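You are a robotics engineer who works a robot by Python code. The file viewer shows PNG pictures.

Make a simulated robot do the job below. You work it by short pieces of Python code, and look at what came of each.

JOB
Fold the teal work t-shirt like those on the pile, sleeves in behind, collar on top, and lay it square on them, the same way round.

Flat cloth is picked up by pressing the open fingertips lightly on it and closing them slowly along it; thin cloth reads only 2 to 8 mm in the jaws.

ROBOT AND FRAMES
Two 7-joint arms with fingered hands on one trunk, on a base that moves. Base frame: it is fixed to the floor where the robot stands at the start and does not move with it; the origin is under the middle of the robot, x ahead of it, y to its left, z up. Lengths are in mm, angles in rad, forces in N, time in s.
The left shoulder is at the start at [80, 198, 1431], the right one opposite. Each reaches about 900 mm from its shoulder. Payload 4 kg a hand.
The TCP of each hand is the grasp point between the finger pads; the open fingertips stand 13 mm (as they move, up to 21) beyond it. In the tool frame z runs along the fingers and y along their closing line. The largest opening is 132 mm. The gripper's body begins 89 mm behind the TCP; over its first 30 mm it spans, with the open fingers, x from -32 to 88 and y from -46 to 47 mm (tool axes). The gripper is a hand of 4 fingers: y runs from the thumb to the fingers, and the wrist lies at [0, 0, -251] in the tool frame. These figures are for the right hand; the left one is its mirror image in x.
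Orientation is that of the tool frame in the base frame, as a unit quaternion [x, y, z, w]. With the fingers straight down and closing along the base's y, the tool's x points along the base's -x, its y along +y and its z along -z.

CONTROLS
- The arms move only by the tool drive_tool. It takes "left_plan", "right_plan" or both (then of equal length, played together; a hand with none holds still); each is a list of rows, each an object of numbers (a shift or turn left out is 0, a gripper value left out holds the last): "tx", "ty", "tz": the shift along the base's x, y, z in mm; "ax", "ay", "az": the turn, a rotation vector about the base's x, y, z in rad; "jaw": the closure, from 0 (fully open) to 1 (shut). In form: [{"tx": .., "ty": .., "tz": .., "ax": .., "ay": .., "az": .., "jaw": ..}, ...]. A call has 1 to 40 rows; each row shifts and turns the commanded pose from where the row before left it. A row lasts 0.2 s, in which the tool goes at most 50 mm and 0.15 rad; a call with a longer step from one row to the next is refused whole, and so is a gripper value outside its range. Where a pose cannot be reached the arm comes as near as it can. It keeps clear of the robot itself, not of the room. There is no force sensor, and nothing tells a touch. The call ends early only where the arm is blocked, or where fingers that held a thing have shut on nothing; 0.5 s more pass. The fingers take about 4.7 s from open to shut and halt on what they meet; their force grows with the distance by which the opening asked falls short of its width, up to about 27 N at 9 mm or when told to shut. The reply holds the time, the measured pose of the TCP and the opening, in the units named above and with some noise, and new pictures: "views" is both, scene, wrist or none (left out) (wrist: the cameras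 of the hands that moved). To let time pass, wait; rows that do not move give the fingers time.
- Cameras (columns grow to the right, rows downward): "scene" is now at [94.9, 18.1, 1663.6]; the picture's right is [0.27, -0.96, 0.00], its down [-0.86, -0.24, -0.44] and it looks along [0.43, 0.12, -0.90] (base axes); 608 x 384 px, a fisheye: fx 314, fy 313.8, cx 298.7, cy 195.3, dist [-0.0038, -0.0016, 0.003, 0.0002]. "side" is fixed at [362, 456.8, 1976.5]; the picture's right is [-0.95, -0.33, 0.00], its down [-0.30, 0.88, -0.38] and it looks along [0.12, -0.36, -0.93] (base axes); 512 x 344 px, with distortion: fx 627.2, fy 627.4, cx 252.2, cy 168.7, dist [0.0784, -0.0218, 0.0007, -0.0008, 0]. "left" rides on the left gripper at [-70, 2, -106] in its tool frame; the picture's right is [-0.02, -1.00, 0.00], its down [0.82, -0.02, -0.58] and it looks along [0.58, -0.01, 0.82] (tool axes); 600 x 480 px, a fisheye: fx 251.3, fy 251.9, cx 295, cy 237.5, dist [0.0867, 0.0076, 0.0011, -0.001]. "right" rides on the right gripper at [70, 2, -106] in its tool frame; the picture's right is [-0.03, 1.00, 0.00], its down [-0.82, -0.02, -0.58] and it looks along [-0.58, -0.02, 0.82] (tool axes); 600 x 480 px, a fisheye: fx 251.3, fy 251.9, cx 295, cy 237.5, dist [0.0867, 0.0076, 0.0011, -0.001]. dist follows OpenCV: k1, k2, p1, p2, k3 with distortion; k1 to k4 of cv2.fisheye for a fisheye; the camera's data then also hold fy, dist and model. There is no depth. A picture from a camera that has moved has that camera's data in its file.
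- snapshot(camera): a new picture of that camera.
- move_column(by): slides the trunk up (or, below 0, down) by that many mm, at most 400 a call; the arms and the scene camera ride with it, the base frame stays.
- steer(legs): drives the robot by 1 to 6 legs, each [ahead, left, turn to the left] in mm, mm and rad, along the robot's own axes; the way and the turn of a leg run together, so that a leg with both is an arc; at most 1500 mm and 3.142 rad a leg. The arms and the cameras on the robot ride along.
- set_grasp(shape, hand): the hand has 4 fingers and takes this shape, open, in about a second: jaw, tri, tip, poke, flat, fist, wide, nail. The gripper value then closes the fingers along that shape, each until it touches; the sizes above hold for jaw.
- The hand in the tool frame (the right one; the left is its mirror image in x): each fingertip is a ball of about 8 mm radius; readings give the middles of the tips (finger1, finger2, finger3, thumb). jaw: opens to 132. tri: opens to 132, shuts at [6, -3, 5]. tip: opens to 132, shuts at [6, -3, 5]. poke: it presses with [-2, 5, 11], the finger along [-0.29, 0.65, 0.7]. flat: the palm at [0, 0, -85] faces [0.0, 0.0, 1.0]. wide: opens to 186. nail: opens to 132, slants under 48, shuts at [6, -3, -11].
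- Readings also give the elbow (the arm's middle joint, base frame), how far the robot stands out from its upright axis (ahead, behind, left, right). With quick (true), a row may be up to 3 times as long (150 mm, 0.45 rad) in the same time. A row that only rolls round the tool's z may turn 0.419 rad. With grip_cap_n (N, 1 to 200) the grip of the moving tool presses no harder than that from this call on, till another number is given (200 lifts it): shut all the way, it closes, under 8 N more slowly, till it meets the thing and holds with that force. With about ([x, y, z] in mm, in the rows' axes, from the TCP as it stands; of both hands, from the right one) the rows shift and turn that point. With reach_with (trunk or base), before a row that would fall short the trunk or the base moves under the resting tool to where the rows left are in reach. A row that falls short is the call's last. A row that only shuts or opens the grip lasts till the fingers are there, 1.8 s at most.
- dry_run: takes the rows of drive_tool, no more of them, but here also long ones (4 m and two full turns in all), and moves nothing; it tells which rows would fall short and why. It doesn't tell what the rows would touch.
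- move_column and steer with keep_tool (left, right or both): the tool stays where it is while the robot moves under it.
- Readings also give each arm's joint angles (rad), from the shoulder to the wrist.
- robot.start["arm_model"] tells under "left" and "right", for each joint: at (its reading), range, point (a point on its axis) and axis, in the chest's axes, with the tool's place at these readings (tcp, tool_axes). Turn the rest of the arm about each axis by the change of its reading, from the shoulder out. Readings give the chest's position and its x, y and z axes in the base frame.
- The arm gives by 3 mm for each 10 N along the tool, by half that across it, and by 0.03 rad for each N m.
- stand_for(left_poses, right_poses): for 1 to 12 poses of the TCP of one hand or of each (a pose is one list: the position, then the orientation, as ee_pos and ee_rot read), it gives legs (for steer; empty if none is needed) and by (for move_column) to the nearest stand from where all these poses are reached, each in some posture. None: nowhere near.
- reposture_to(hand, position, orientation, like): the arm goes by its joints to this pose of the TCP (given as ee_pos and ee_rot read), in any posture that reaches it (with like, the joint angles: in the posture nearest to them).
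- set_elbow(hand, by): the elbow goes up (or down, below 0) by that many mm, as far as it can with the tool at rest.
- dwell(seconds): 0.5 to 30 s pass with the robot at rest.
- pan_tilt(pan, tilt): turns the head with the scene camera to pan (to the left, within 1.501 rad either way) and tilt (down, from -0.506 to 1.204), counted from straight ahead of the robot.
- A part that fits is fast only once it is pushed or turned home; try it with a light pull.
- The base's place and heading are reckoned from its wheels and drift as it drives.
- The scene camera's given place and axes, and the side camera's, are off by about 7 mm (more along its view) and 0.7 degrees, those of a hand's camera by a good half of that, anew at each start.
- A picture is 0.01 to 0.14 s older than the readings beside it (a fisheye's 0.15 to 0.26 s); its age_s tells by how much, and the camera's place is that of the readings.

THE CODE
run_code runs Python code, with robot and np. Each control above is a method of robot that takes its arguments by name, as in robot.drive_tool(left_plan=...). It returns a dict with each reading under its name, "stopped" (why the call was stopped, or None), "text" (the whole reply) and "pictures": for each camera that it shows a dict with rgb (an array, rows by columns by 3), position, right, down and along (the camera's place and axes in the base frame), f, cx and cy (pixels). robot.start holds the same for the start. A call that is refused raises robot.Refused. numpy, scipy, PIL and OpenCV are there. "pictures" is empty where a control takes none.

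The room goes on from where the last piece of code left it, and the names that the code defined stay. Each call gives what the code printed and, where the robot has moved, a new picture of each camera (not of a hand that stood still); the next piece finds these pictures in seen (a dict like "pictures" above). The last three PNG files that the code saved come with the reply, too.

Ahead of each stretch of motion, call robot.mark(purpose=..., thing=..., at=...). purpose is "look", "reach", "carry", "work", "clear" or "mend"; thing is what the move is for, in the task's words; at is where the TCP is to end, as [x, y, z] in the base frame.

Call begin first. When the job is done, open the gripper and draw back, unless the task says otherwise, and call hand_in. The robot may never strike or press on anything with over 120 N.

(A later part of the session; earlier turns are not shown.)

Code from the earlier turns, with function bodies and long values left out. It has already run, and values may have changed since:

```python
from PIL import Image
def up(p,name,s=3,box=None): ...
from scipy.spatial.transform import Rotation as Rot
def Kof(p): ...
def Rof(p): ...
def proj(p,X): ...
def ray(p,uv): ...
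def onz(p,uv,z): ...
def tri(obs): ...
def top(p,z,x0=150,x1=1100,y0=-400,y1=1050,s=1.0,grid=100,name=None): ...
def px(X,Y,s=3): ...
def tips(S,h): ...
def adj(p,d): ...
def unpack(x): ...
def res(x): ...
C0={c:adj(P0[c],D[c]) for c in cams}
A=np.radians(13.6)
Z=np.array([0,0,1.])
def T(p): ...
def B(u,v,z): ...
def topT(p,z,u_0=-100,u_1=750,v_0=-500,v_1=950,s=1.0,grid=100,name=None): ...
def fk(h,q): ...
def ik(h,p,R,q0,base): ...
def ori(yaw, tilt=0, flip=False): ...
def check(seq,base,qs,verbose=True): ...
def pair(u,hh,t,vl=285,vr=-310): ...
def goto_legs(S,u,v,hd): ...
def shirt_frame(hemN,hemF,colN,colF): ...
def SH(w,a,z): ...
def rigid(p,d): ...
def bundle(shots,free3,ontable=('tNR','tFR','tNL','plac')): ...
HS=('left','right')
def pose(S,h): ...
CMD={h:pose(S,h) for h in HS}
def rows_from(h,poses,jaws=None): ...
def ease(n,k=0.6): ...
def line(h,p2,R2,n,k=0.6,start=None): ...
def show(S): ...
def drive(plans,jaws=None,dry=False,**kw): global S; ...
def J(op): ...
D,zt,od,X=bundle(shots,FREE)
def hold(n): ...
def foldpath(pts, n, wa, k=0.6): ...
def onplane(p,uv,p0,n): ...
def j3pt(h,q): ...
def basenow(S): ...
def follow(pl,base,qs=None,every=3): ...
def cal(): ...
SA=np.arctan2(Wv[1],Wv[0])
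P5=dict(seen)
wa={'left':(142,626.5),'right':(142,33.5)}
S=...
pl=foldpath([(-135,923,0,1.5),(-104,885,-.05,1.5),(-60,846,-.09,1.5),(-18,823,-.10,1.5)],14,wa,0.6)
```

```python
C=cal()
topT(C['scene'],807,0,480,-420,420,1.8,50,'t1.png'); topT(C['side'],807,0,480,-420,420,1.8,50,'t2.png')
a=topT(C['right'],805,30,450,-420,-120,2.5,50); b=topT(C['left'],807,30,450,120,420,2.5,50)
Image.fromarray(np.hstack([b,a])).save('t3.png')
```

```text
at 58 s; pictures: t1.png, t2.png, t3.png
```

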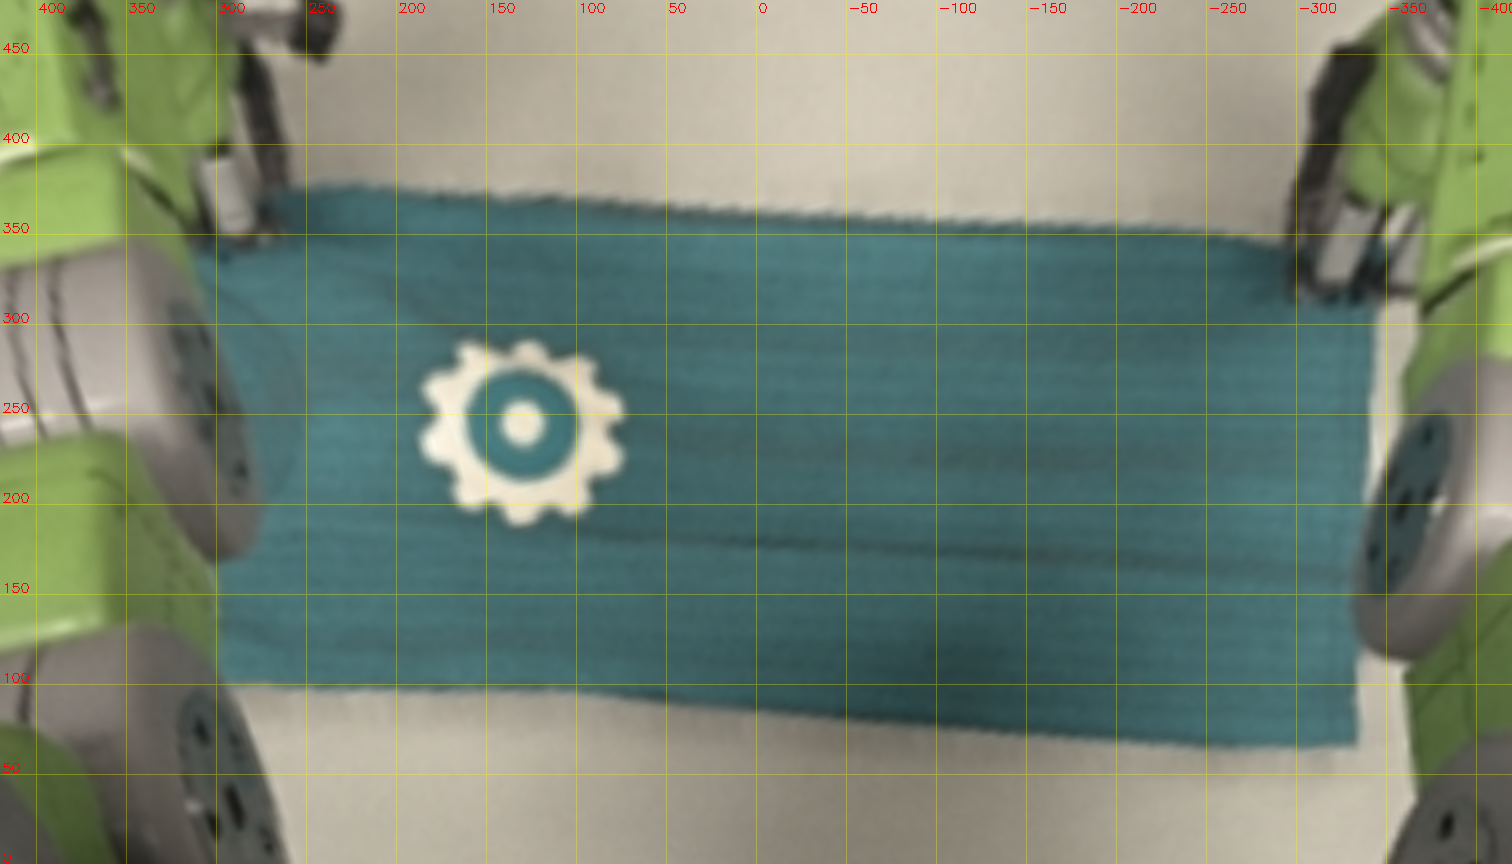

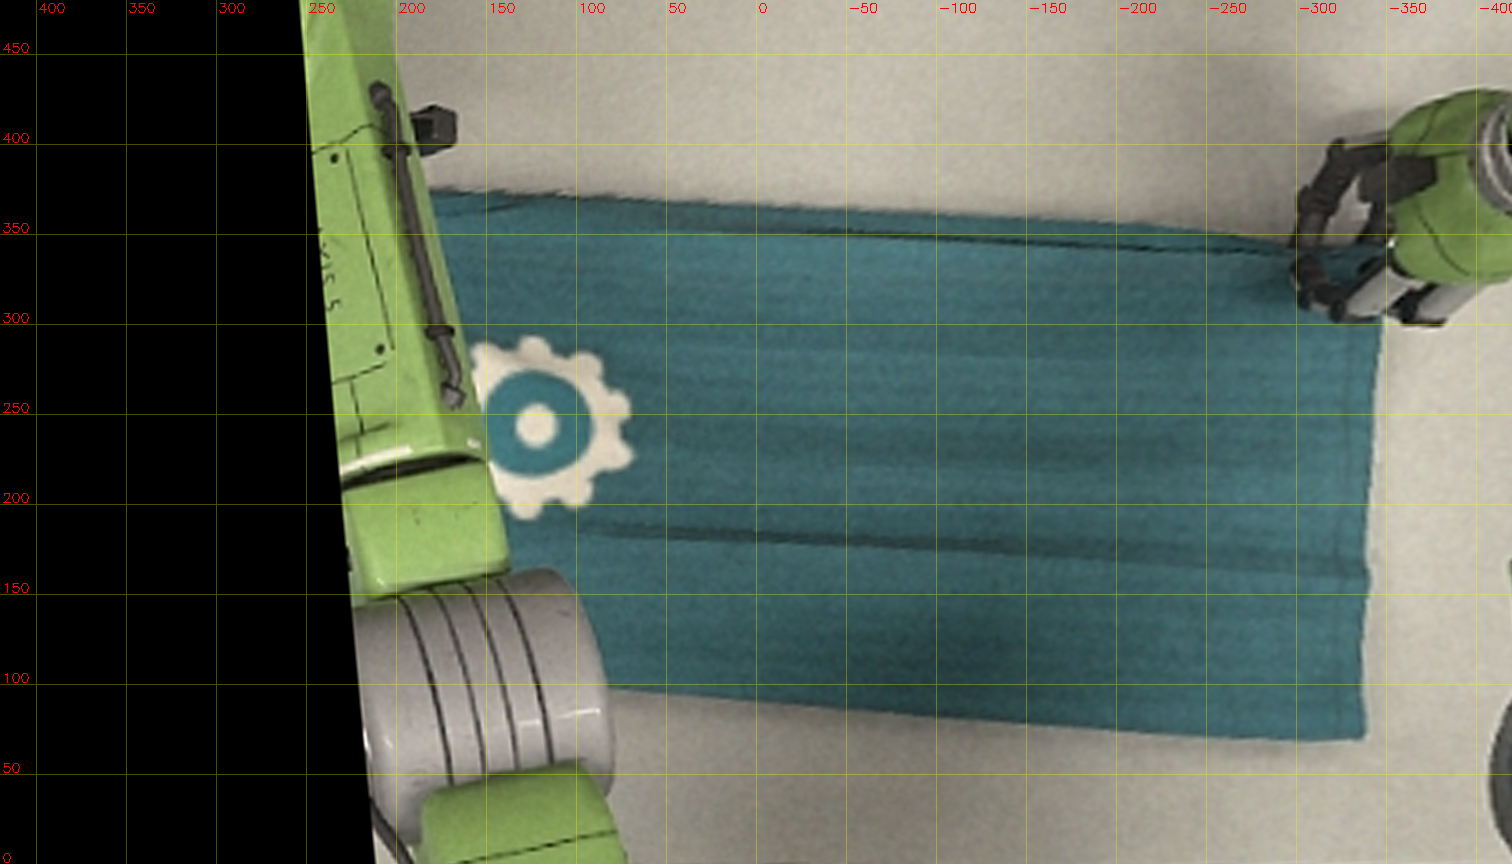

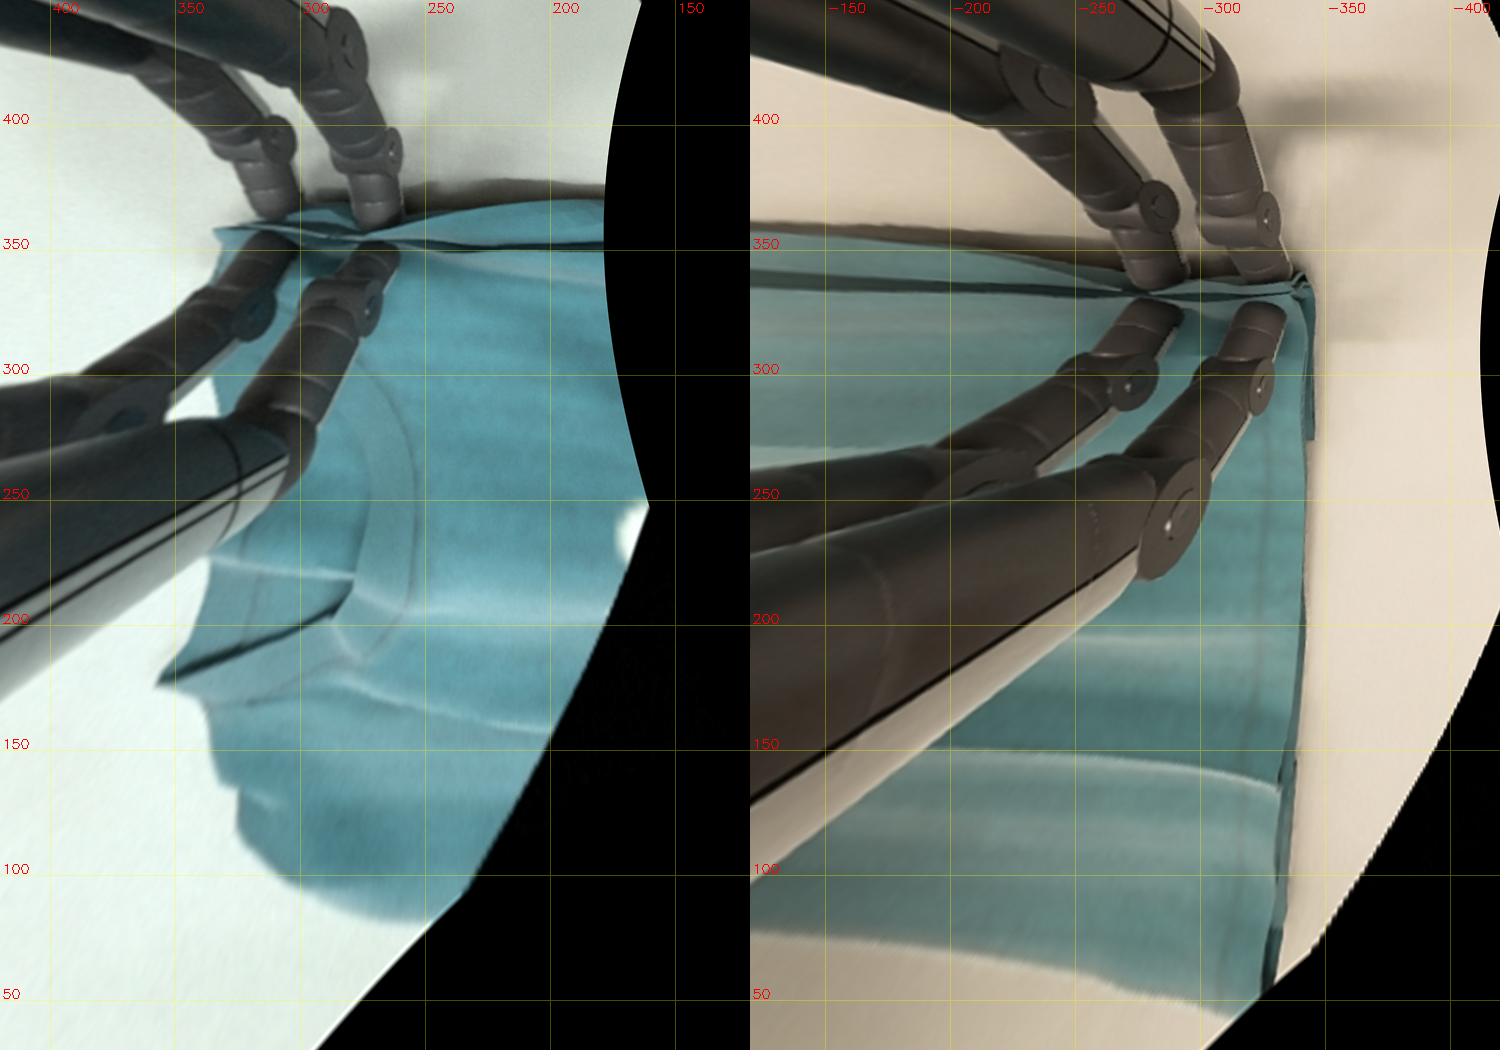

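```python
def poses(kn): return {h:[(SH(wa[h][0]+a,wa[h][1]+(1.5 if h=='left' else -1.5),z),ori(SA,t,h=='left')) for a,z,t in kn] for h in HS}
robot.mark(purpose='clear',thing='teal work t-shirt, far fold',at=SH(142,626.5,885).round().tolist())
kn=[(-15,823,-.09),(-11,823,-.08),(-9,823,-.07),(-7,823,-.06),(-4,823,-.05),(-1,824,-.04),(3,824,-.03),(7,825,-.02),(10,826,-.01),(13,828,0),(15,835,0),(15,848,0),(12,864,0),(6,878,0),(0,885,0)]
drive(poses(kn),[None,None,None,J(12),J(18),J(24),J(30),J(36),J(42),J(47),J(52),J(57),J(62),None,None])
```

```text
t 62.0 stopped None
left T [376.  280.8 885.3] err [-0.   0.9  0.3] rot [0.004 0.007 0.001] open 60.5 tips [[-18.0, 39.3, 5.8], [17.5, 39.0, 5.4], [18.4, -38.8, 5.6], [-17.8, -38.2, 5.5]] q [0.258, 0.265, 0.674, 0.684, 0.651, -1.99, 0.398]
right T [ 349.  -314.9  884.7] err [ 0.   0.6 -0.3] rot [-0.005  0.007  0.002] open 61.1 tips [[18.4, 38.0, 4.7], [-18.0, 38.7, 5.5], [-18.4, -38.2, 5.1], [18.0, -39.7, 4.7]] q [0.141, 0.229, 0.635, 0.799, 2.447, 2.054, -0.834]
at 62 s; pictures: scene, right, left, side
```

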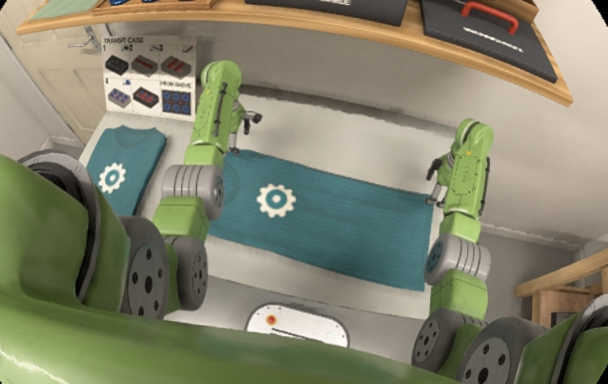

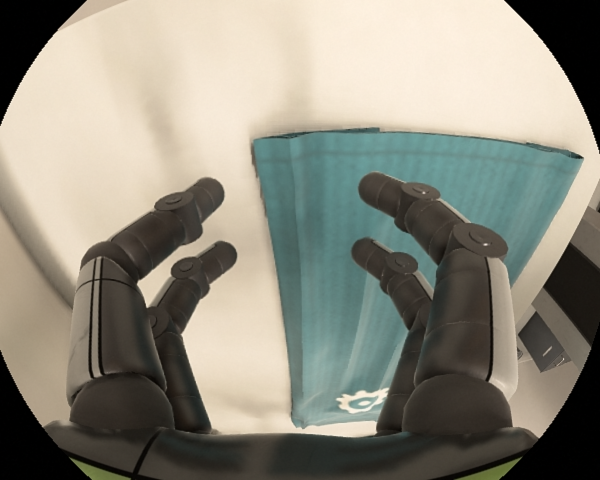

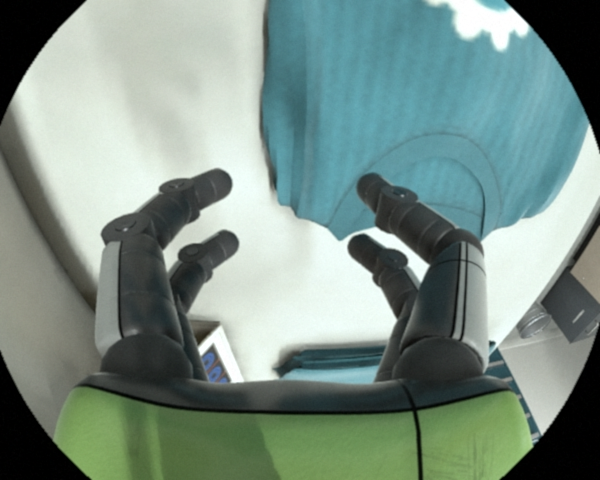

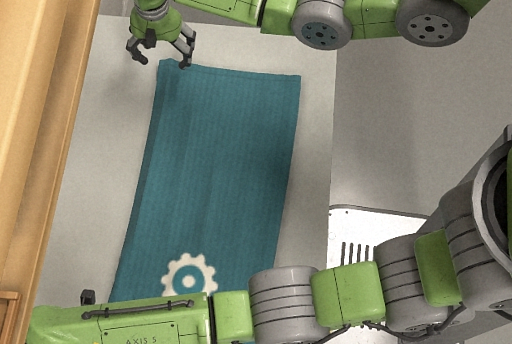

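```python
C=cal(); P6=dict(seen)
a=topT(C['scene'],807,0,480,-420,420,1.6,50); b=topT(C['side'],807,0,480,-420,420,1.6,50); Image.fromarray(np.vstack([a,b])).save('t1.png')
a=topT(C['right'],806,30,450,-420,-120,2.5,50); b=topT(C['left'],807,30,450,120,420,2.5,50)
Image.fromarray(np.hstack([b,a])).save('t2.png')
ims=[topT(adj(P5['scene'],D['scene']),828,0,480,480,900,1.5,50),topT(adj(P5['left'],D['left']),828,0,480,480,900,1.5,50),topT(C['scene'],828,0,480,480,900,1.5,50)]
Image.fromarray(np.hstack(ims)).save('t3.png')
```

```text
at 62 s; pictures: t1.png, t2.png, t3.png
```

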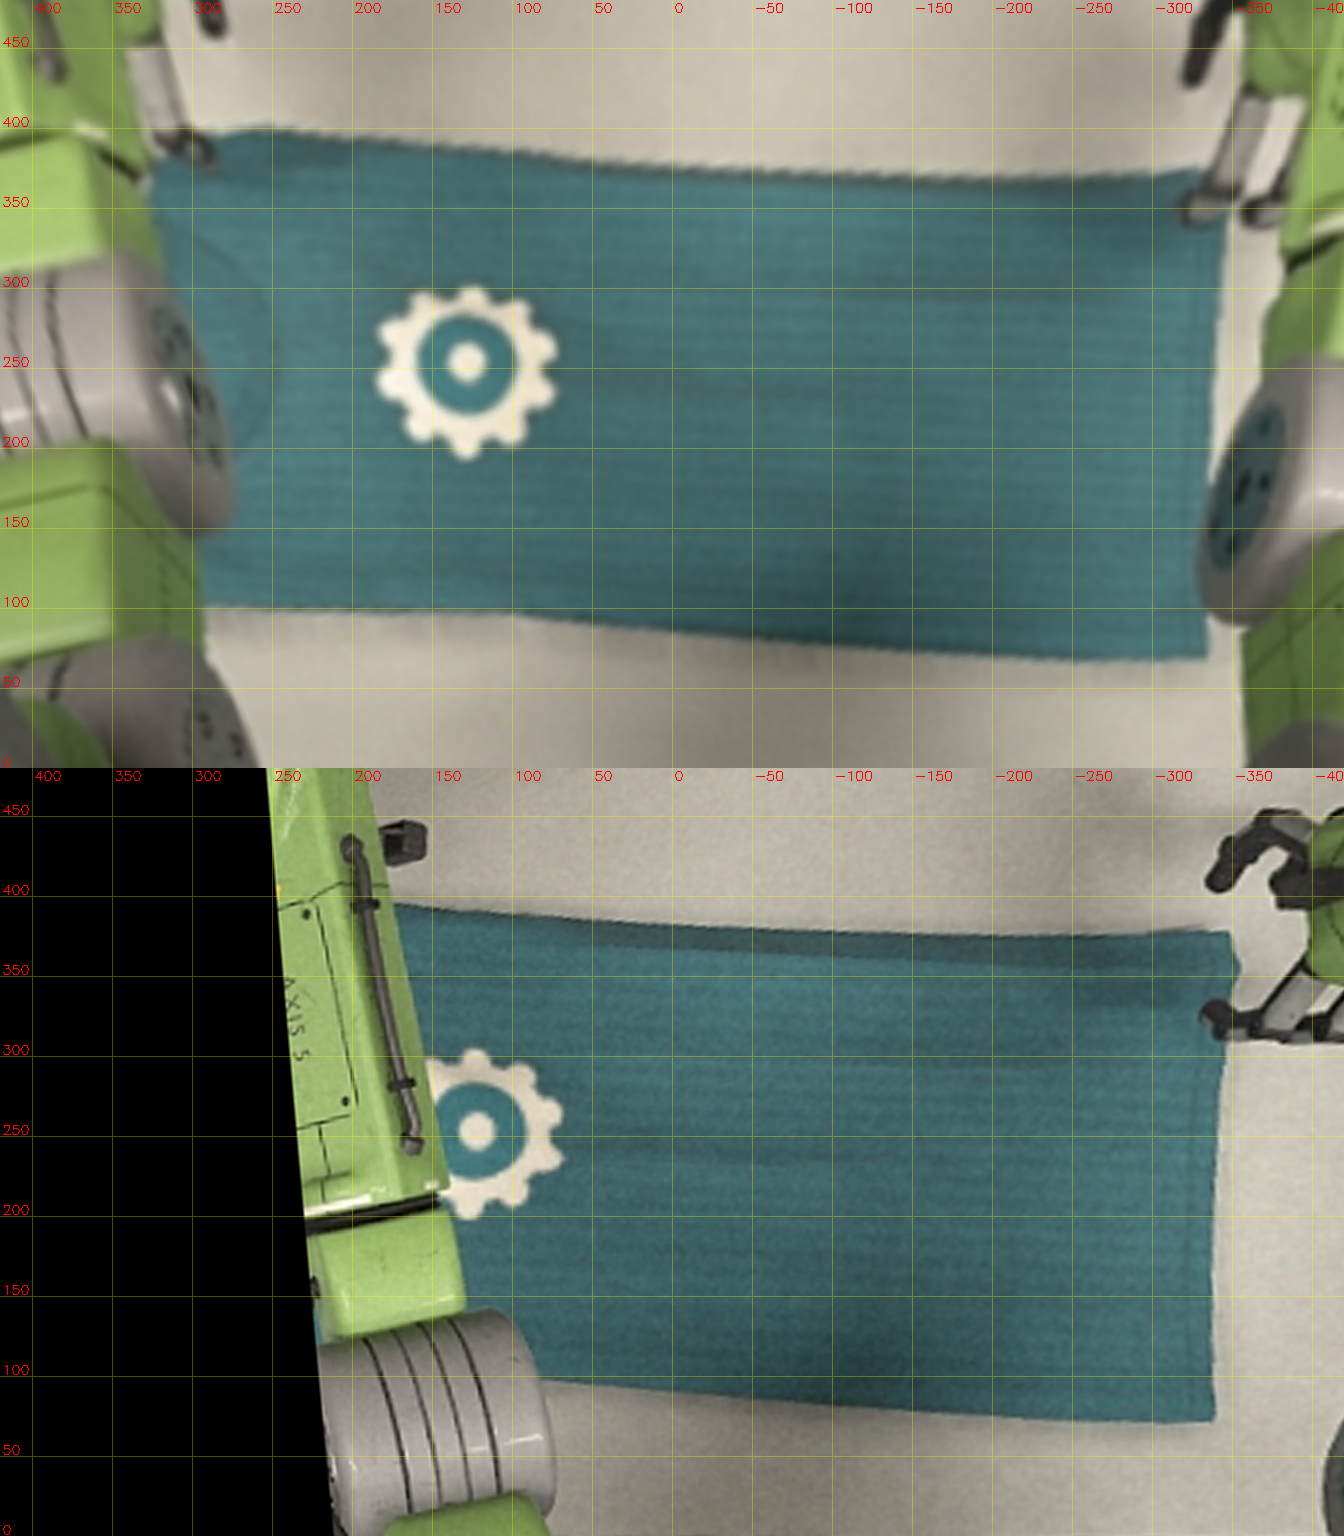

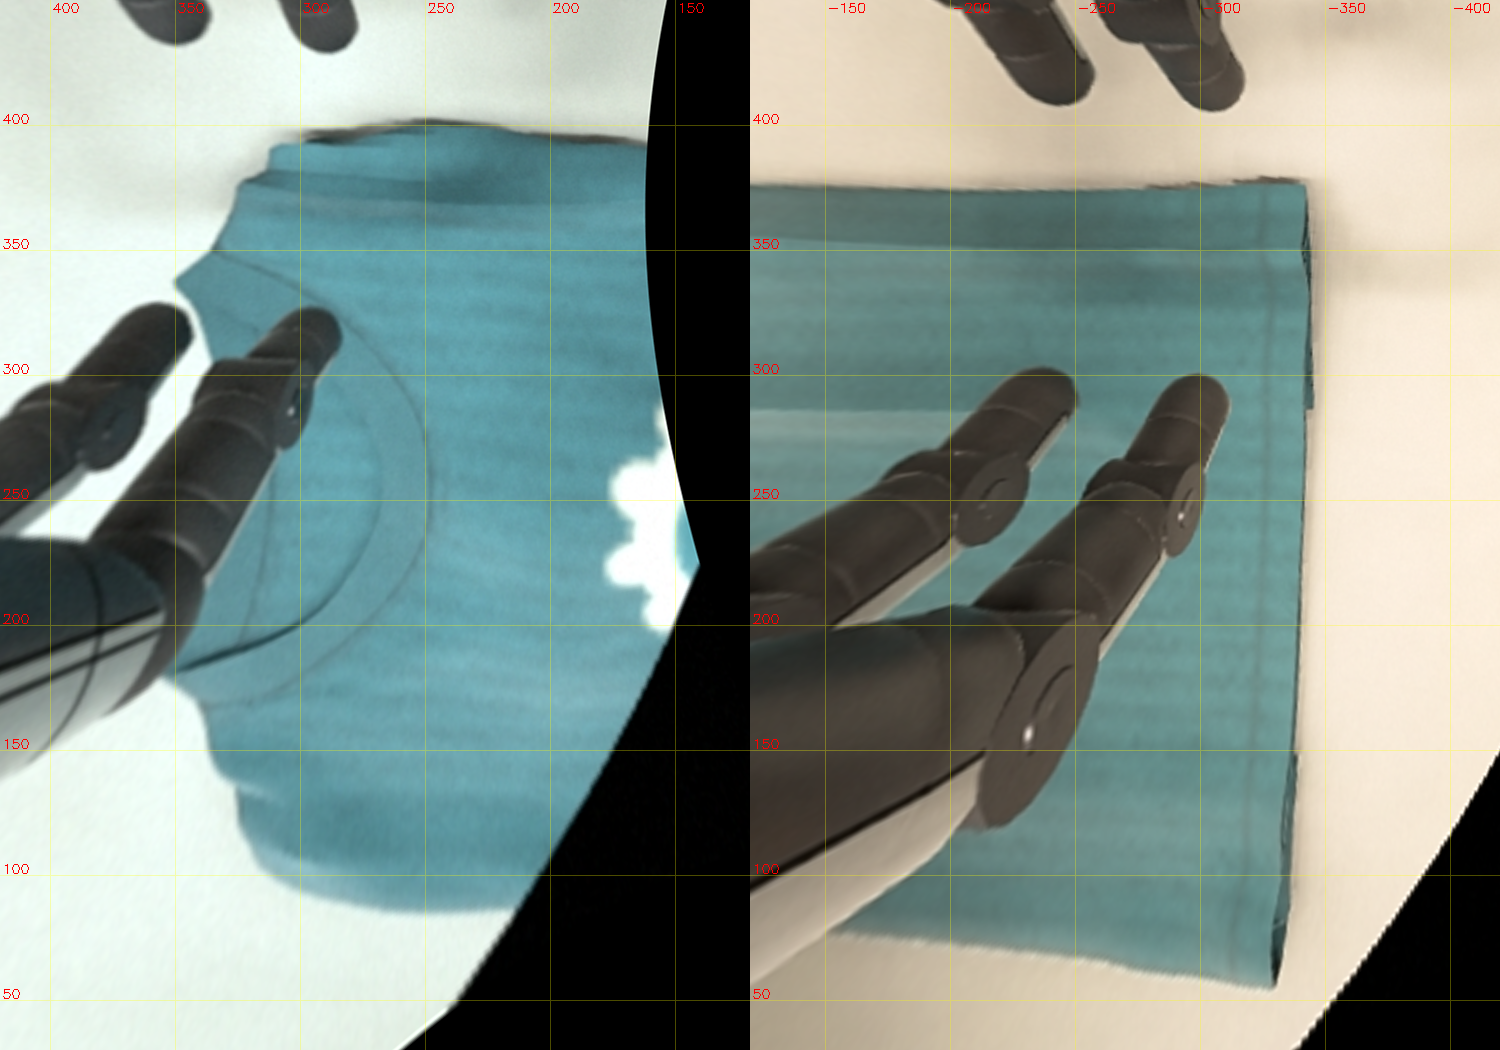

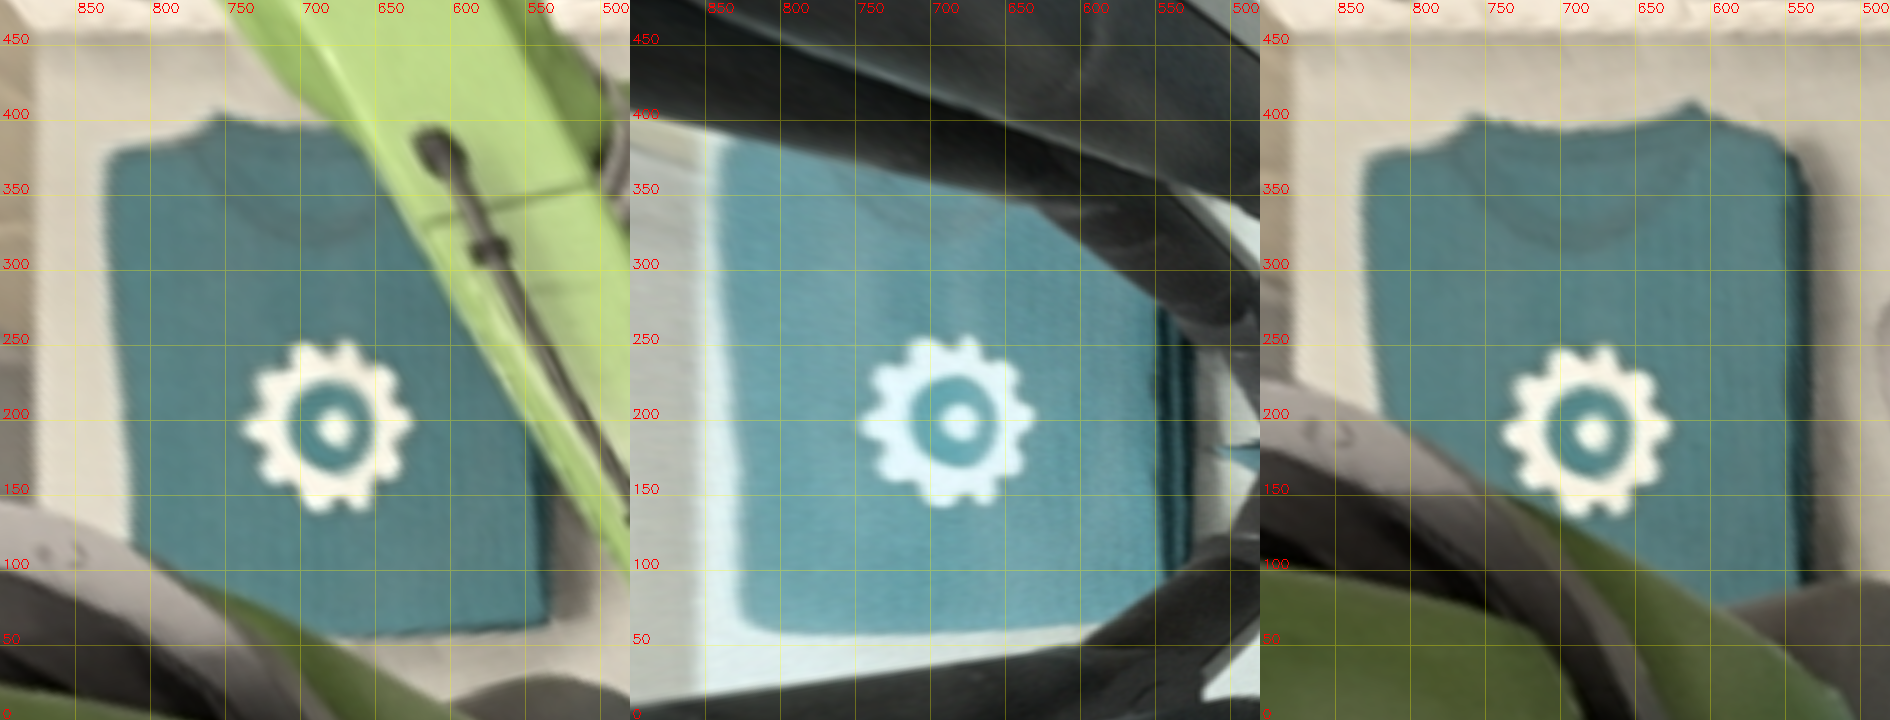

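```python
print('bench foot',T(onz(C0['scene'],px(1490,708),0)).round(),'bench top',T(onz(C0['scene'],px(1727,468),850)).round())
def segd(a,b,c,d):
    t=np.linspace(0,1,15)[:,None]; A_=a+(b-a)*t; B_=c+(d-c)*t
    return np.linalg.norm(A_[:,None]-B_[None],axis=-1).min()
def simulate(pl,base,qs,every=0):
    qs=dict(qs); worst=dict(e=0,arm=1e9,j3=1e9,shelf=1e9,j7=0); n=len(pl['left'])
    for i in range(n):
        segs={}; line_=''
        for h in HS:
            p,R=pl[h][i]; q,e,er,pts=ik(h,p,R,qs[h],base); qs[h]=q
            worst['e']=max(worst['e'],e+300*er); segs[h]=[(pts[2],pts[3]),(pts[3],pts[5]),(pts[5],p-60*R[:,2])]
            j3=fk(h,q)[2][2]; cl=np.hypot(j3[0]+64,max(abs(j3[1])-143,0)); worst['j3']=min(worst['j3'],cl)
            for pt,rad in [(pts[5],75),(p-120*R[:,2],60),(p-50*R[:,2],75)]:
                t=T(pt); worst['shelf']=min(worst['shelf'],np.hypot(max(348-t[0],0),max(1318-t[2],0))-rad)
            line_+=f' | {h[0]} {T(p).round().astype(int).tolist()} e{e:.0f} {q.round(2).tolist()} j3cl {cl:.0f}'
        d=min(segd(*a,*b) for a in segs['left'] for b in segs['right']); worst['arm']=min(worst['arm'],d)
        if every and (i%every==every-1 or i==n-1): print(i,line_,'arm %.0f'%d)
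    return qs,{k:round(float(v)) for k,v in worst.items()}
AY=A+np.radians(90-2.9)   # heading of the collar direction
def grip(mid,yaw,tilt,half=104):
    lf=np.array([-np.sin(yaw),np.cos(yaw),0])
    return {'left':(mid+half*lf,ori(yaw,tilt,True)),'right':(mid-half*lf,ori(yaw,tilt,False))}
def gpath(kn,n,k=0.6,half=104):
    from scipy.interpolate import PchipInterpolator
    kn=np.array(kn,float); d=np.r_[0,np.cumsum(np.maximum(np.linalg.norm(np.diff(kn[:,:3],axis=0),axis=1),1))]
    Q=PchipInterpolator(d,kn)(ease(n,k)*d[-1]); G=[grip(B(*q[:3]),q[3],q[4],half) for q in Q]
    return {h:[g[h] for g in G] for h in HS}
qnow={h:np.array(S[h+'_joint angles']) for h in HS}; print(qnow,basenow(S))
def carry_pose(h,b0,b1,P):
    Rz=Rot.from_euler('z',b1[2]-b0[2]).as_matrix(); return B(b1[0],b1[1],b1[3])+Rz@(P[0]-B(b0[0],b0[1],b0[3])),Rz@P[1]
b0=basenow(S)
for (bu,bv,th) in [(-230,-120,20),(-230,-200,30),(-230,-280,40),(-230,-150,35)]:
    bA=(bu,bv,A+np.radians(th),b0[3]); g=grip(B(233,0,850),AY,0)
    pl={h:line(h,*g[h],8,start=carry_pose(h,b0,bA,CMD[h])) for h in HS}
    for h in HS: pl[h].append((g[h][0]-32*Z,g[h][1]))
    q1,w1=simulate(pl,bA,qnow)
    pl2=gpath([(233,0,818,AY,0),(235,90,930,AY-.1,.15),(230,190,1060,AY-.4,.5),(215,250,1195,AY-.8,.9)],10)
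    q2,w2=simulate(pl2,(bu,bv,bA[2],1425),q1)
    print((bu,bv,th),w1,w2,[q1[h].round(1).tolist() for h in HS],[q2[h].round(1).tolist() for h in HS])
```

```text
bench foot [  328. -1308.     0.] bench top [  403. -1260.   850.]
{'left': array([ 0.258,  0.265,  0.674,  0.684,  0.651, -1.99 ,  0.398]), 'right': array([ 0.141,  0.229,  0.635,  0.799,  2.447,  2.054, -0.834])} (np.float64(-206.7903731537208), np.float64(-20.9538183352035), 0.195, np.float64(1390.2))
(-230, -120, 20) {'e': 0, 'arm': 124, 'j3': 106, 'shelf': 109, 'j7': 0} {'e': 0, 'arm': 136, 'j3': 53, 'shelf': 6, 'j7': 0} [[-0.6, -0.4, 1.1, 0.9, 0.6, -1.8, 2.3], [-0.2, 0.4, 0.5, 0.6, 2.6, 1.7, -1.5]] [[0.1, -0.7, 1.2, 1.8, 0.3, -1.7, 0.7], [-0.6, -0.0, 0.9, 1.5, 2.4, 1.7, -0.3]]
(-230, -200, 30) {'e': 0, 'arm': 142, 'j3': 115, 'shelf': 109, 'j7': 0} {'e': 0, 'arm': 153, 'j3': 86, 'shelf': 6, 'j7': 0} [[-0.5, -0.3, 1.0, 0.8, 0.6, -1.8, 2.1], [-0.2, 0.4, 0.4, 0.6, 2.6, 1.7, -1.4]] [[0.1, -0.4, 1.2, 1.6, 0.4, -1.7, 0.6], [-0.6, 0.1, 0.8, 1.4, 2.3, 1.7, -0.2]]
(-230, -280, 40) {'e': 0, 'arm': 157, 'j3': 133, 'shelf': 109, 'j7': 0} {'e': 0, 'arm': 167, 'j3': 134, 'shelf': 6, 'j7': 0} [[-0.5, -0.1, 0.9, 0.7, 0.6, -1.8, 1.9], [-0.1, 0.6, 0.3, 0.5, 2.7, 1.6, -1.2]] [[0.1, -0.1, 1.1, 1.3, 0.5, -1.6, 0.4], [-0.5, 0.2, 0.7, 1.3, 2.3, 1.7, -0.1]]
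(-230, -150, 35) {'e': 0, 'arm': 126, 'j3': 118, 'shelf': 109, 'j7': 0} {'e': 0, 'arm': 135, 'j3': 93, 'shelf': 6, 'j7': 0} [[-0.7, -0.2, 0.9, 0.7, 0.6, -1.8, 2.2], [0.0, 0.2, 0.6, 0.8, 2.6, 1.8, -1.5]] [[-0.1, -0.5, 1.2, 1.6, 0.3, -1.7, 0.7], [-0.4, -0.2, 0.9, 1.6, 2.4, 1.8, -0.3]]
at 62 s; pictures: none, as the robot has not moved
```

```python
bA=(-228,-270,A+np.radians(40),b0[3]); g=grip(B(233,0,850),AY,0)
pl={h:line(h,*g[h],8,start=carry_pose(h,b0,bA,CMD[h])) for h in HS}
for h in HS: pl[h].append((g[h][0]-32*Z,g[h][1]))
q1,w1=simulate(pl,bA,qnow,3); print(w1)
pl2=gpath([(233,0,818,AY,0),(229,90,930,AY-.12,.22),(212,190,1060,AY-.45,.65),(195,245,1192,AY-.82,1.12)],12)
q2,w2=simulate(pl2,bA,q1,3); print(w2)
PY=A+np.radians(2.5)
hdB=bA[2]-(AY-.82-PY); print('hdB',np.degrees(hdB-A))
for bu in (-290,-270):
    bB=(bu,540,hdB,bA[3]); st={h:carry_pose(h,bA,bB,pl2[h][-1]) for h in HS}; m=T((st['left'][0]+st['right'][0])/2); print('mid at B',m.round())
    pl3=gpath([(*m,PY,1.12),(425,691,1175,PY,1.12),(330,687,1085,PY,.95),(200,681,965,PY,.65),(82,676,853,PY,.35),(55,675,858,PY,.3)],15)
    q3,w3=simulate(pl3,bB,q2,3); print(w3)
```

```text
2  | l [43, 231, 873] e0 [0.03, -0.03, 0.87, 0.81, 0.67, -2.02, 0.92] j3cl 148 | r [366, -77, 873] e0 [0.07, 0.27, 0.6, 0.75, 2.49, 1.98, -1.0] j3cl 196 arm 400
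5  | l [105, 69, 857] e0 [-0.37, -0.18, 0.98, 0.8, 0.64, -1.96, 1.67] j3cl 132 | r [345, -25, 857] e0 [-0.03, 0.37, 0.51, 0.65, 2.55, 1.86, -1.23] j3cl 211 arm 232
8  | l [129, 5, 818] e0 [-0.53, -0.09, 0.87, 0.71, 0.56, -1.8, 1.91] j3cl 144 | r [337, -5, 818] e0 [-0.07, 0.51, 0.34, 0.55, 2.64, 1.67, -1.25] j3cl 230 arm 158
{'e': 0, 'arm': 155, 'j3': 131, 'shelf': 109, 'j7': 0}
2  | l [128, 65, 884] e0 [-0.45, -0.16, 1.02, 0.8, 0.54, -1.98, 1.86] j3cl 136 | r [335, 42, 884] e0 [-0.1, 0.45, 0.48, 0.65, 2.65, 1.79, -1.22] j3cl 221 arm 165
5  | l [123, 175, 994] e0 [-0.33, -0.23, 1.13, 1.03, 0.36, -2.03, 1.5] j3cl 126 | r [321, 111, 994] e0 [-0.16, 0.29, 0.66, 0.94, 2.72, 1.82, -0.95] j3cl 197 arm 193
8  | l [122, 278, 1112] e0 [-0.12, -0.32, 1.11, 1.39, 0.23, -1.65, 0.79] j3cl 109 | r [289, 153, 1112] e0 [-0.35, 0.08, 0.75, 1.34, 2.57, 1.61, -0.38] j3cl 164 arm 208
11  | l [128, 325, 1192] e0 [0.08, -0.29, 1.05, 1.5, 0.46, -1.36, 0.32] j3cl 107 | r [262, 165, 1192] e0 [-0.55, 0.05, 0.75, 1.47, 2.19, 1.5, -0.0] j3cl 159 arm 208
{'e': 0, 'arm': 158, 'j3': 106, 'shelf': 36, 'j7': 0}
hdB 2.3825392007275026
mid at B [ 359.  690. 1192.]
2  | l [419, 795, 1171] e0 [0.07, -0.06, 0.94, 1.28, 0.4, -1.22, 0.28] j3cl 143 | r [428, 587, 1171] e0 [-0.48, 0.24, 0.63, 1.28, 2.3, 1.32, 0.07] j3cl 182 arm 208
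5  | l [319, 791, 1079] e0 [0.08, -0.41, 0.97, 1.51, 0.45, -1.34, 0.3] j3cl 91 | r [328, 583, 1079] e0 [-0.57, -0.06, 0.68, 1.47, 2.23, 1.51, 0.07] j3cl 148 arm 207
8  | l [208, 785, 977] e0 [0.1, -0.69, 0.95, 1.64, 0.48, -1.45, 0.32] j3cl 57 | r [217, 578, 977] e0 [-0.67, -0.29, 0.68, 1.57, 2.22, 1.69, 0.1] j3cl 135 arm 207
11  | l [117, 782, 871] e0 [0.12, -0.8, 0.85, 1.61, 0.47, -1.44, 0.29] j3cl 47 | r [126, 574, 871] e0 [-0.75, -0.38, 0.59, 1.55, 2.32, 1.71, 0.22] j3cl 138 arm 207
14  | l [50, 779, 858] e0 [0.14, -0.93, 0.88, 1.67, 0.51, -1.57, 0.32] j3cl 37 | r [60, 571, 858] e0 [-0.83, -0.47, 0.62, 1.6, 2.33, 1.87, 0.21] j3cl 144 arm 206
{'e': 0, 'arm': 206, 'j3': 37, 'shelf': 31, 'j7': 0}
mid at B [ 379.  690. 1192.]
2  | l [414, 795, 1161] e0 [0.07, -0.17, 0.96, 1.37, 0.42, -1.24, 0.28] j3cl 127 | r [423, 587, 1161] e0 [-0.5, 0.15, 0.66, 1.35, 2.27, 1.36, 0.07] j3cl 170 arm 208
5  | l [310, 790, 1071] e0 [0.09, -0.51, 0.98, 1.59, 0.46, -1.36, 0.3] j3cl 77 | r [319, 582, 1071] e0 [-0.6, -0.14, 0.7, 1.54, 2.2, 1.56, 0.07] j3cl 141 arm 207
8  | l [203, 785, 972] e0 [0.11, -0.77, 0.94, 1.71, 0.49, -1.44, 0.3] j3cl 50 | r [212, 577, 972] e0 [-0.71, -0.35, 0.69, 1.62, 2.19, 1.73, 0.13] j3cl 136 arm 207
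11  | l [115, 781, 869] e0 [0.13, -0.86, 0.84, 1.66, 0.47, -1.43, 0.27] j3cl 41 | r [124, 574, 869] e0 [-0.8, -0.42, 0.59, 1.59, 2.3, 1.73, 0.25] j3cl 141 arm 206
14  | l [50, 779, 858] e0 [0.16, -0.99, 0.86, 1.73, 0.5, -1.55, 0.29] j3cl 33 | r [60, 571, 858] e0 [-0.88, -0.51, 0.62, 1.64, 2.31, 1.88, 0.26] j3cl 149 arm 206
{'e': 0, 'arm': 206, 'j3': 33, 'shelf': 32, 'j7': 0}
at 62 s; pictures: none, as the robot has not moved
```

```python
legs=goto_legs(S,-232,-265,A+np.radians(40)); print(legs)
robot.mark(purpose='reach',thing='teal work t-shirt, middle of the folded strip',at=B(129,5,850).round().tolist())
S=robot.steer(legs=legs)
for h in HS: CMD[h]=pose(S,h)
show(S); print(S['robot x, y, heading'],basenow(S))
```

```text
[[-98.74724279447241, -228.81526238640217, 0.7404964790689605]]
t 64.9 stopped None
left T [  5.5 363.3 885.5] err [0. 0. 0.] rot [0. 0. 0.] open 60.8 tips [[-18.0, 39.3, 5.8], [17.5, 39.0, 5.4], [18.4, -38.8, 5.6], [-17.8, -38.2, 5.5]] q [0.258, 0.267, 0.674, 0.684, 0.651, -1.991, 0.4]
right T [382.  -99.3 884.6] err [0. 0. 0.] rot [0. 0. 0.] open 61.1 tips [[18.4, 38.0, 4.7], [-18.0, 38.7, 5.5], [-18.4, -38.2, 5.1], [18.0, -39.7, 4.7]] q [0.141, 0.23, 0.635, 0.798, 2.447, 2.054, -0.834]
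[168.0, -217.6, 0.915] (np.float64(-228.45191148820425), np.float64(-249.98199947670344), 0.915, np.float64(1390.2))
at 65 s; pictures: scene, right, left, side
```

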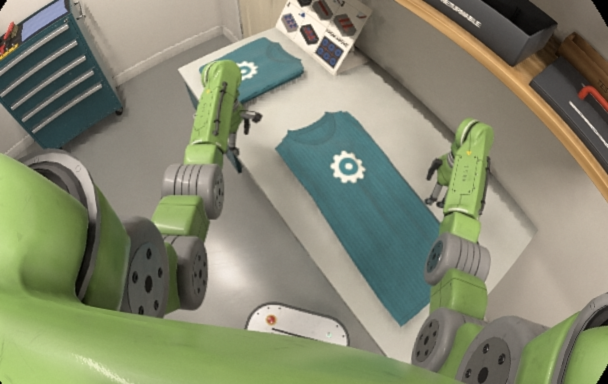

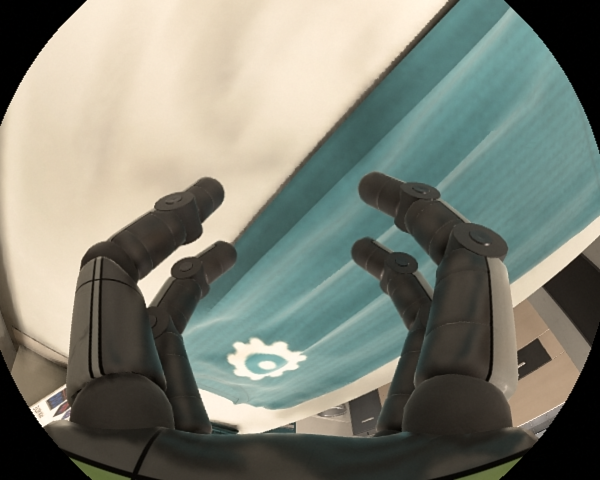

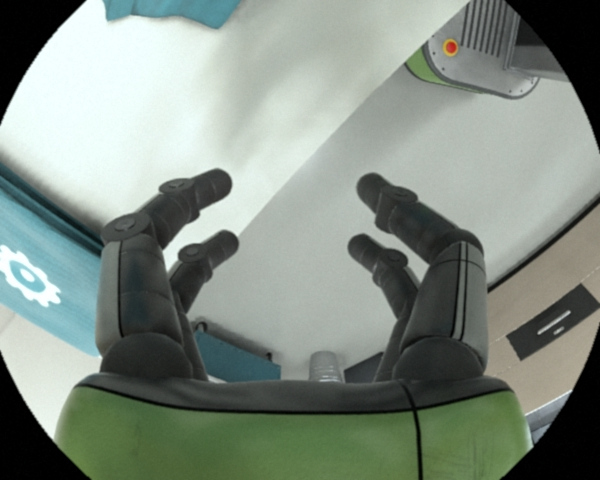

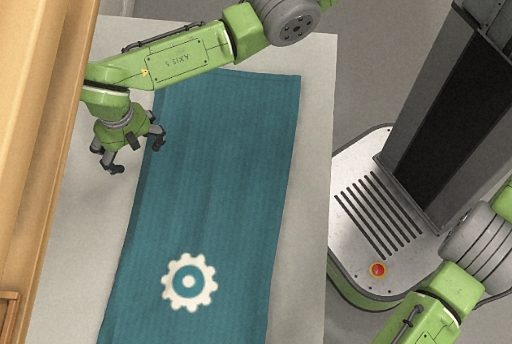

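```python
C=cal(); P7=dict(seen)
topT(C['scene'],807,-30,480,-420,880,1.3,50,'t1.png')
topT(C['right'],807,0,480,-420,420,1.6,50,'t2.png'); topT(C['left'],807,-50,480,200,880,1.6,50,'t3.png')
```

```text
at 65 s; pictures: t1.png, t2.png, t3.png
```

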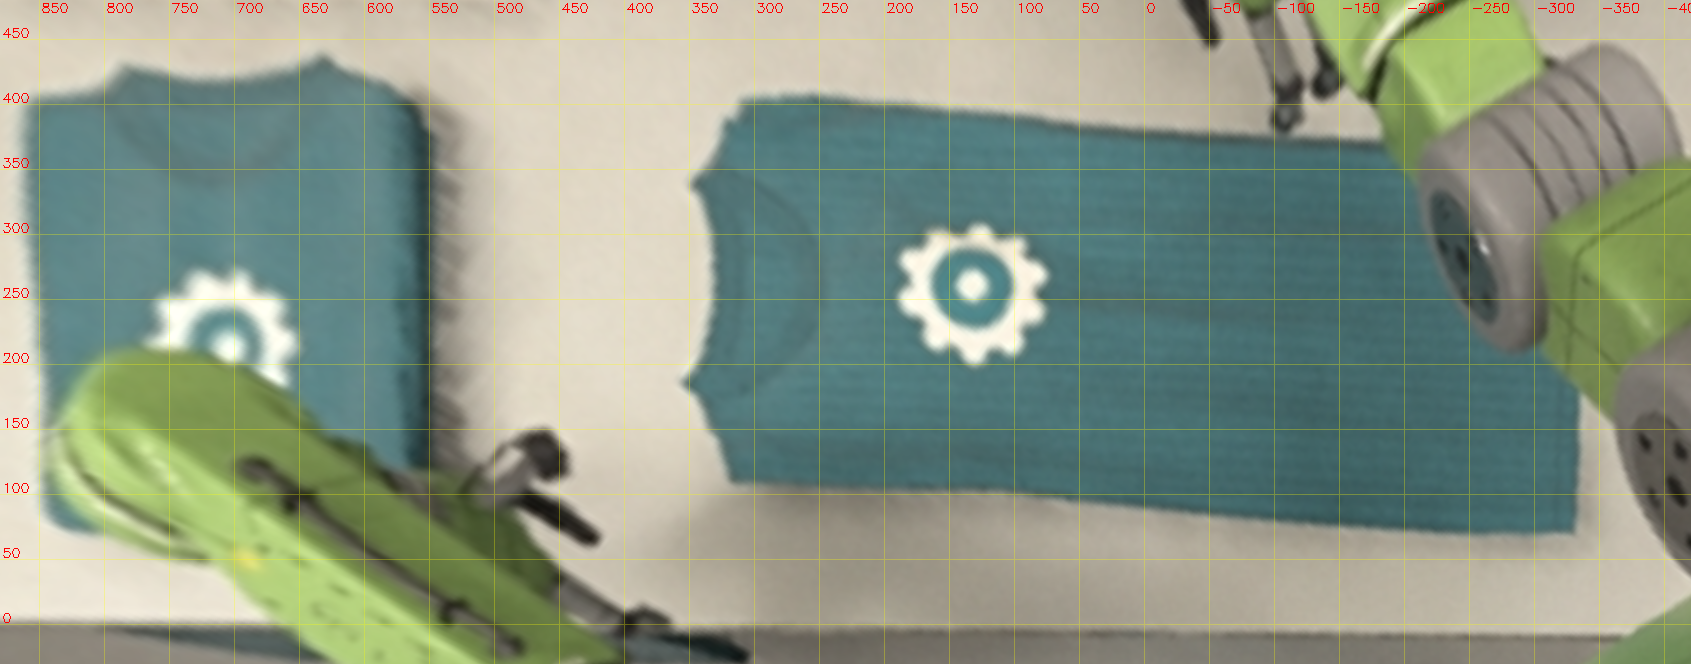

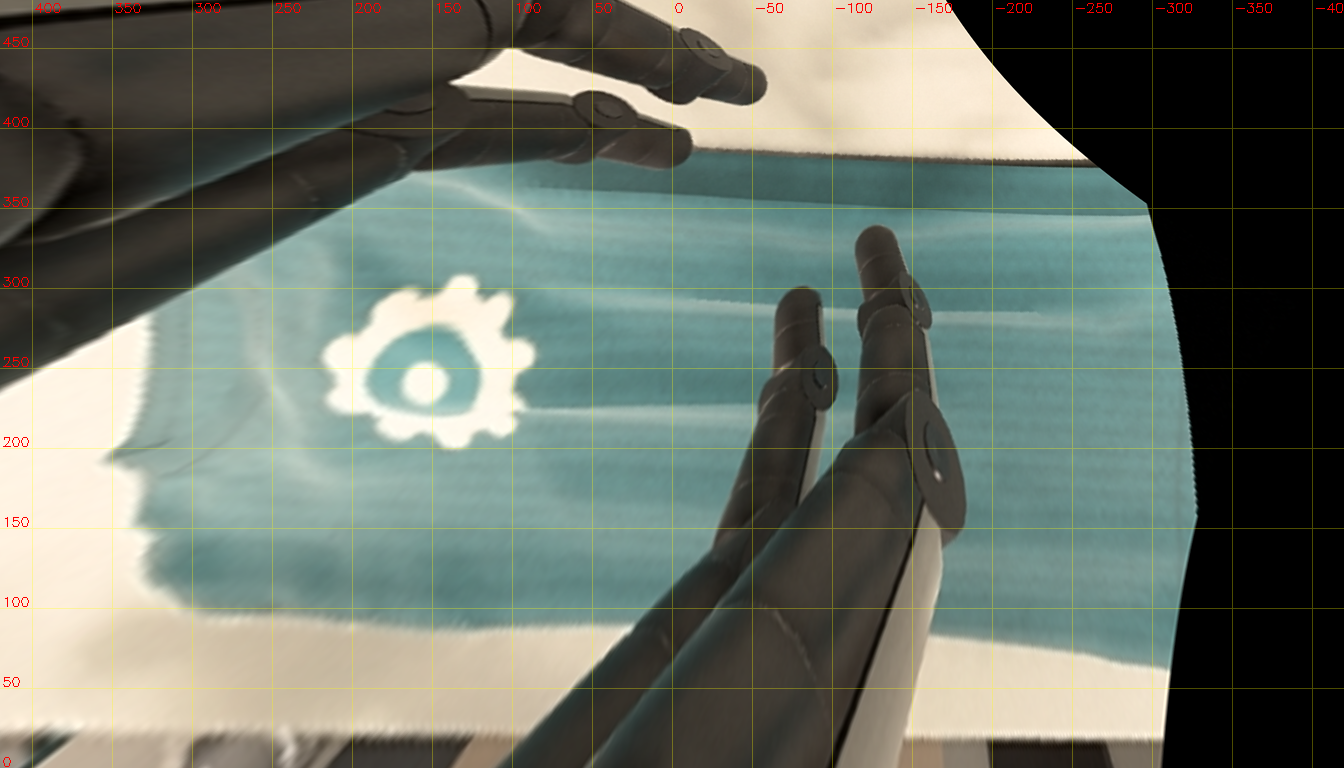

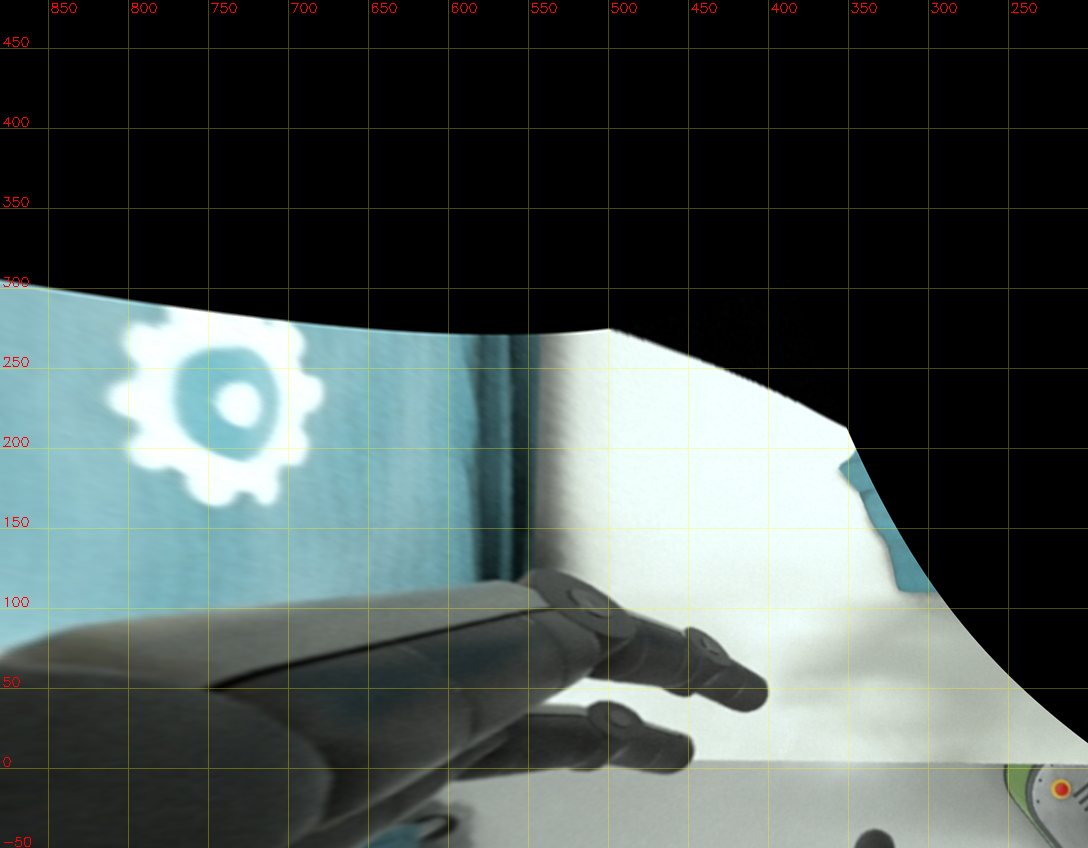

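```python
MID=(237.5,-10)
g=grip(B(*MID,848),AY,0,103)
n=15
pl={h:line(h,*g[h],n,0.7) for h in HS}
qnow={h:np.array(S[h+'_joint angles']) for h in HS}
print(simulate(pl,basenow(S),qnow,5)[1])
r=drive(pl,dry=True)
if 'every row is in reach' in r['text']:
    robot.mark(purpose='reach',thing='teal work t-shirt, middle of the folded strip',at=(g['left'][0]-32*Z).round().tolist())
    drive(pl,[J(66)]+[None]*(n-1))
```

```text
4  | l [41, 262, 875] e0 [0.07, -0.01, 0.86, 0.8, 0.68, -2.03, 0.84] j3cl 151 | r [371, -76, 875] e0 [0.08, 0.25, 0.61, 0.76, 2.48, 1.99, -0.98] j3cl 194 arm 401
9  | l [99, 96, 858] e0 [-0.33, -0.21, 0.99, 0.83, 0.65, -1.98, 1.59] j3cl 128 | r [352, -38, 858] e0 [0.0, 0.3, 0.56, 0.7, 2.53, 1.9, -1.22] j3cl 201 arm 263
14  | l [135, -5, 848] e0 [-0.58, -0.15, 0.98, 0.74, 0.61, -1.9, 2.03] j3cl 140 | r [340, -15, 848] e0 [-0.05, 0.35, 0.52, 0.65, 2.56, 1.84, -1.37] j3cl 207 arm 147
{'e': 0, 'arm': 147, 'j3': 128, 'shelf': 108, 'j7': 0}
every row is in reach
left fingertips at the last pose, as now bent (base frame): [[477.0, 150.0, 842.0], [441.0, 143.0, 842.0], [456.0, 66.0, 842.0], [491.0, 74.0, 842.0]]
right fingertips at the last pose, as now bent (base frame): [[693.0, 113.0, 843.0], [658.0, 105.0, 843.0], [644.0, 181.0, 843.0], [679.0, 188.0, 843.0]]
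t 68.3 stopped None
left T [134.9  -5.6 848. ] err [ 0.5 -0.7  0. ] rot [-0.    -0.    -0.003] open 64.5 tips [[-17.6, 40.9, 5.3], [18.3, 40.9, 5.6], [18.0, -40.5, 5.5], [-18.9, -40.0, 5.7]] q [-0.586, -0.159, 1.005, 0.716, 0.609, -1.897, 2.032]
right T [341.1 -14.5 847.5] err [ 0.5  0.9 -0.5] rot [-0.     0.002 -0.005] open 65.4 tips [[17.7, 41.2, 5.3], [-18.2, 41.1, 5.2], [-17.8, -39.8, 5.3], [19.1, -40.5, 4.8]] q [-0.04, 0.346, 0.525, 0.654, 2.559, 1.847, -1.377]
at 68 s; pictures: scene, right, left, side
```

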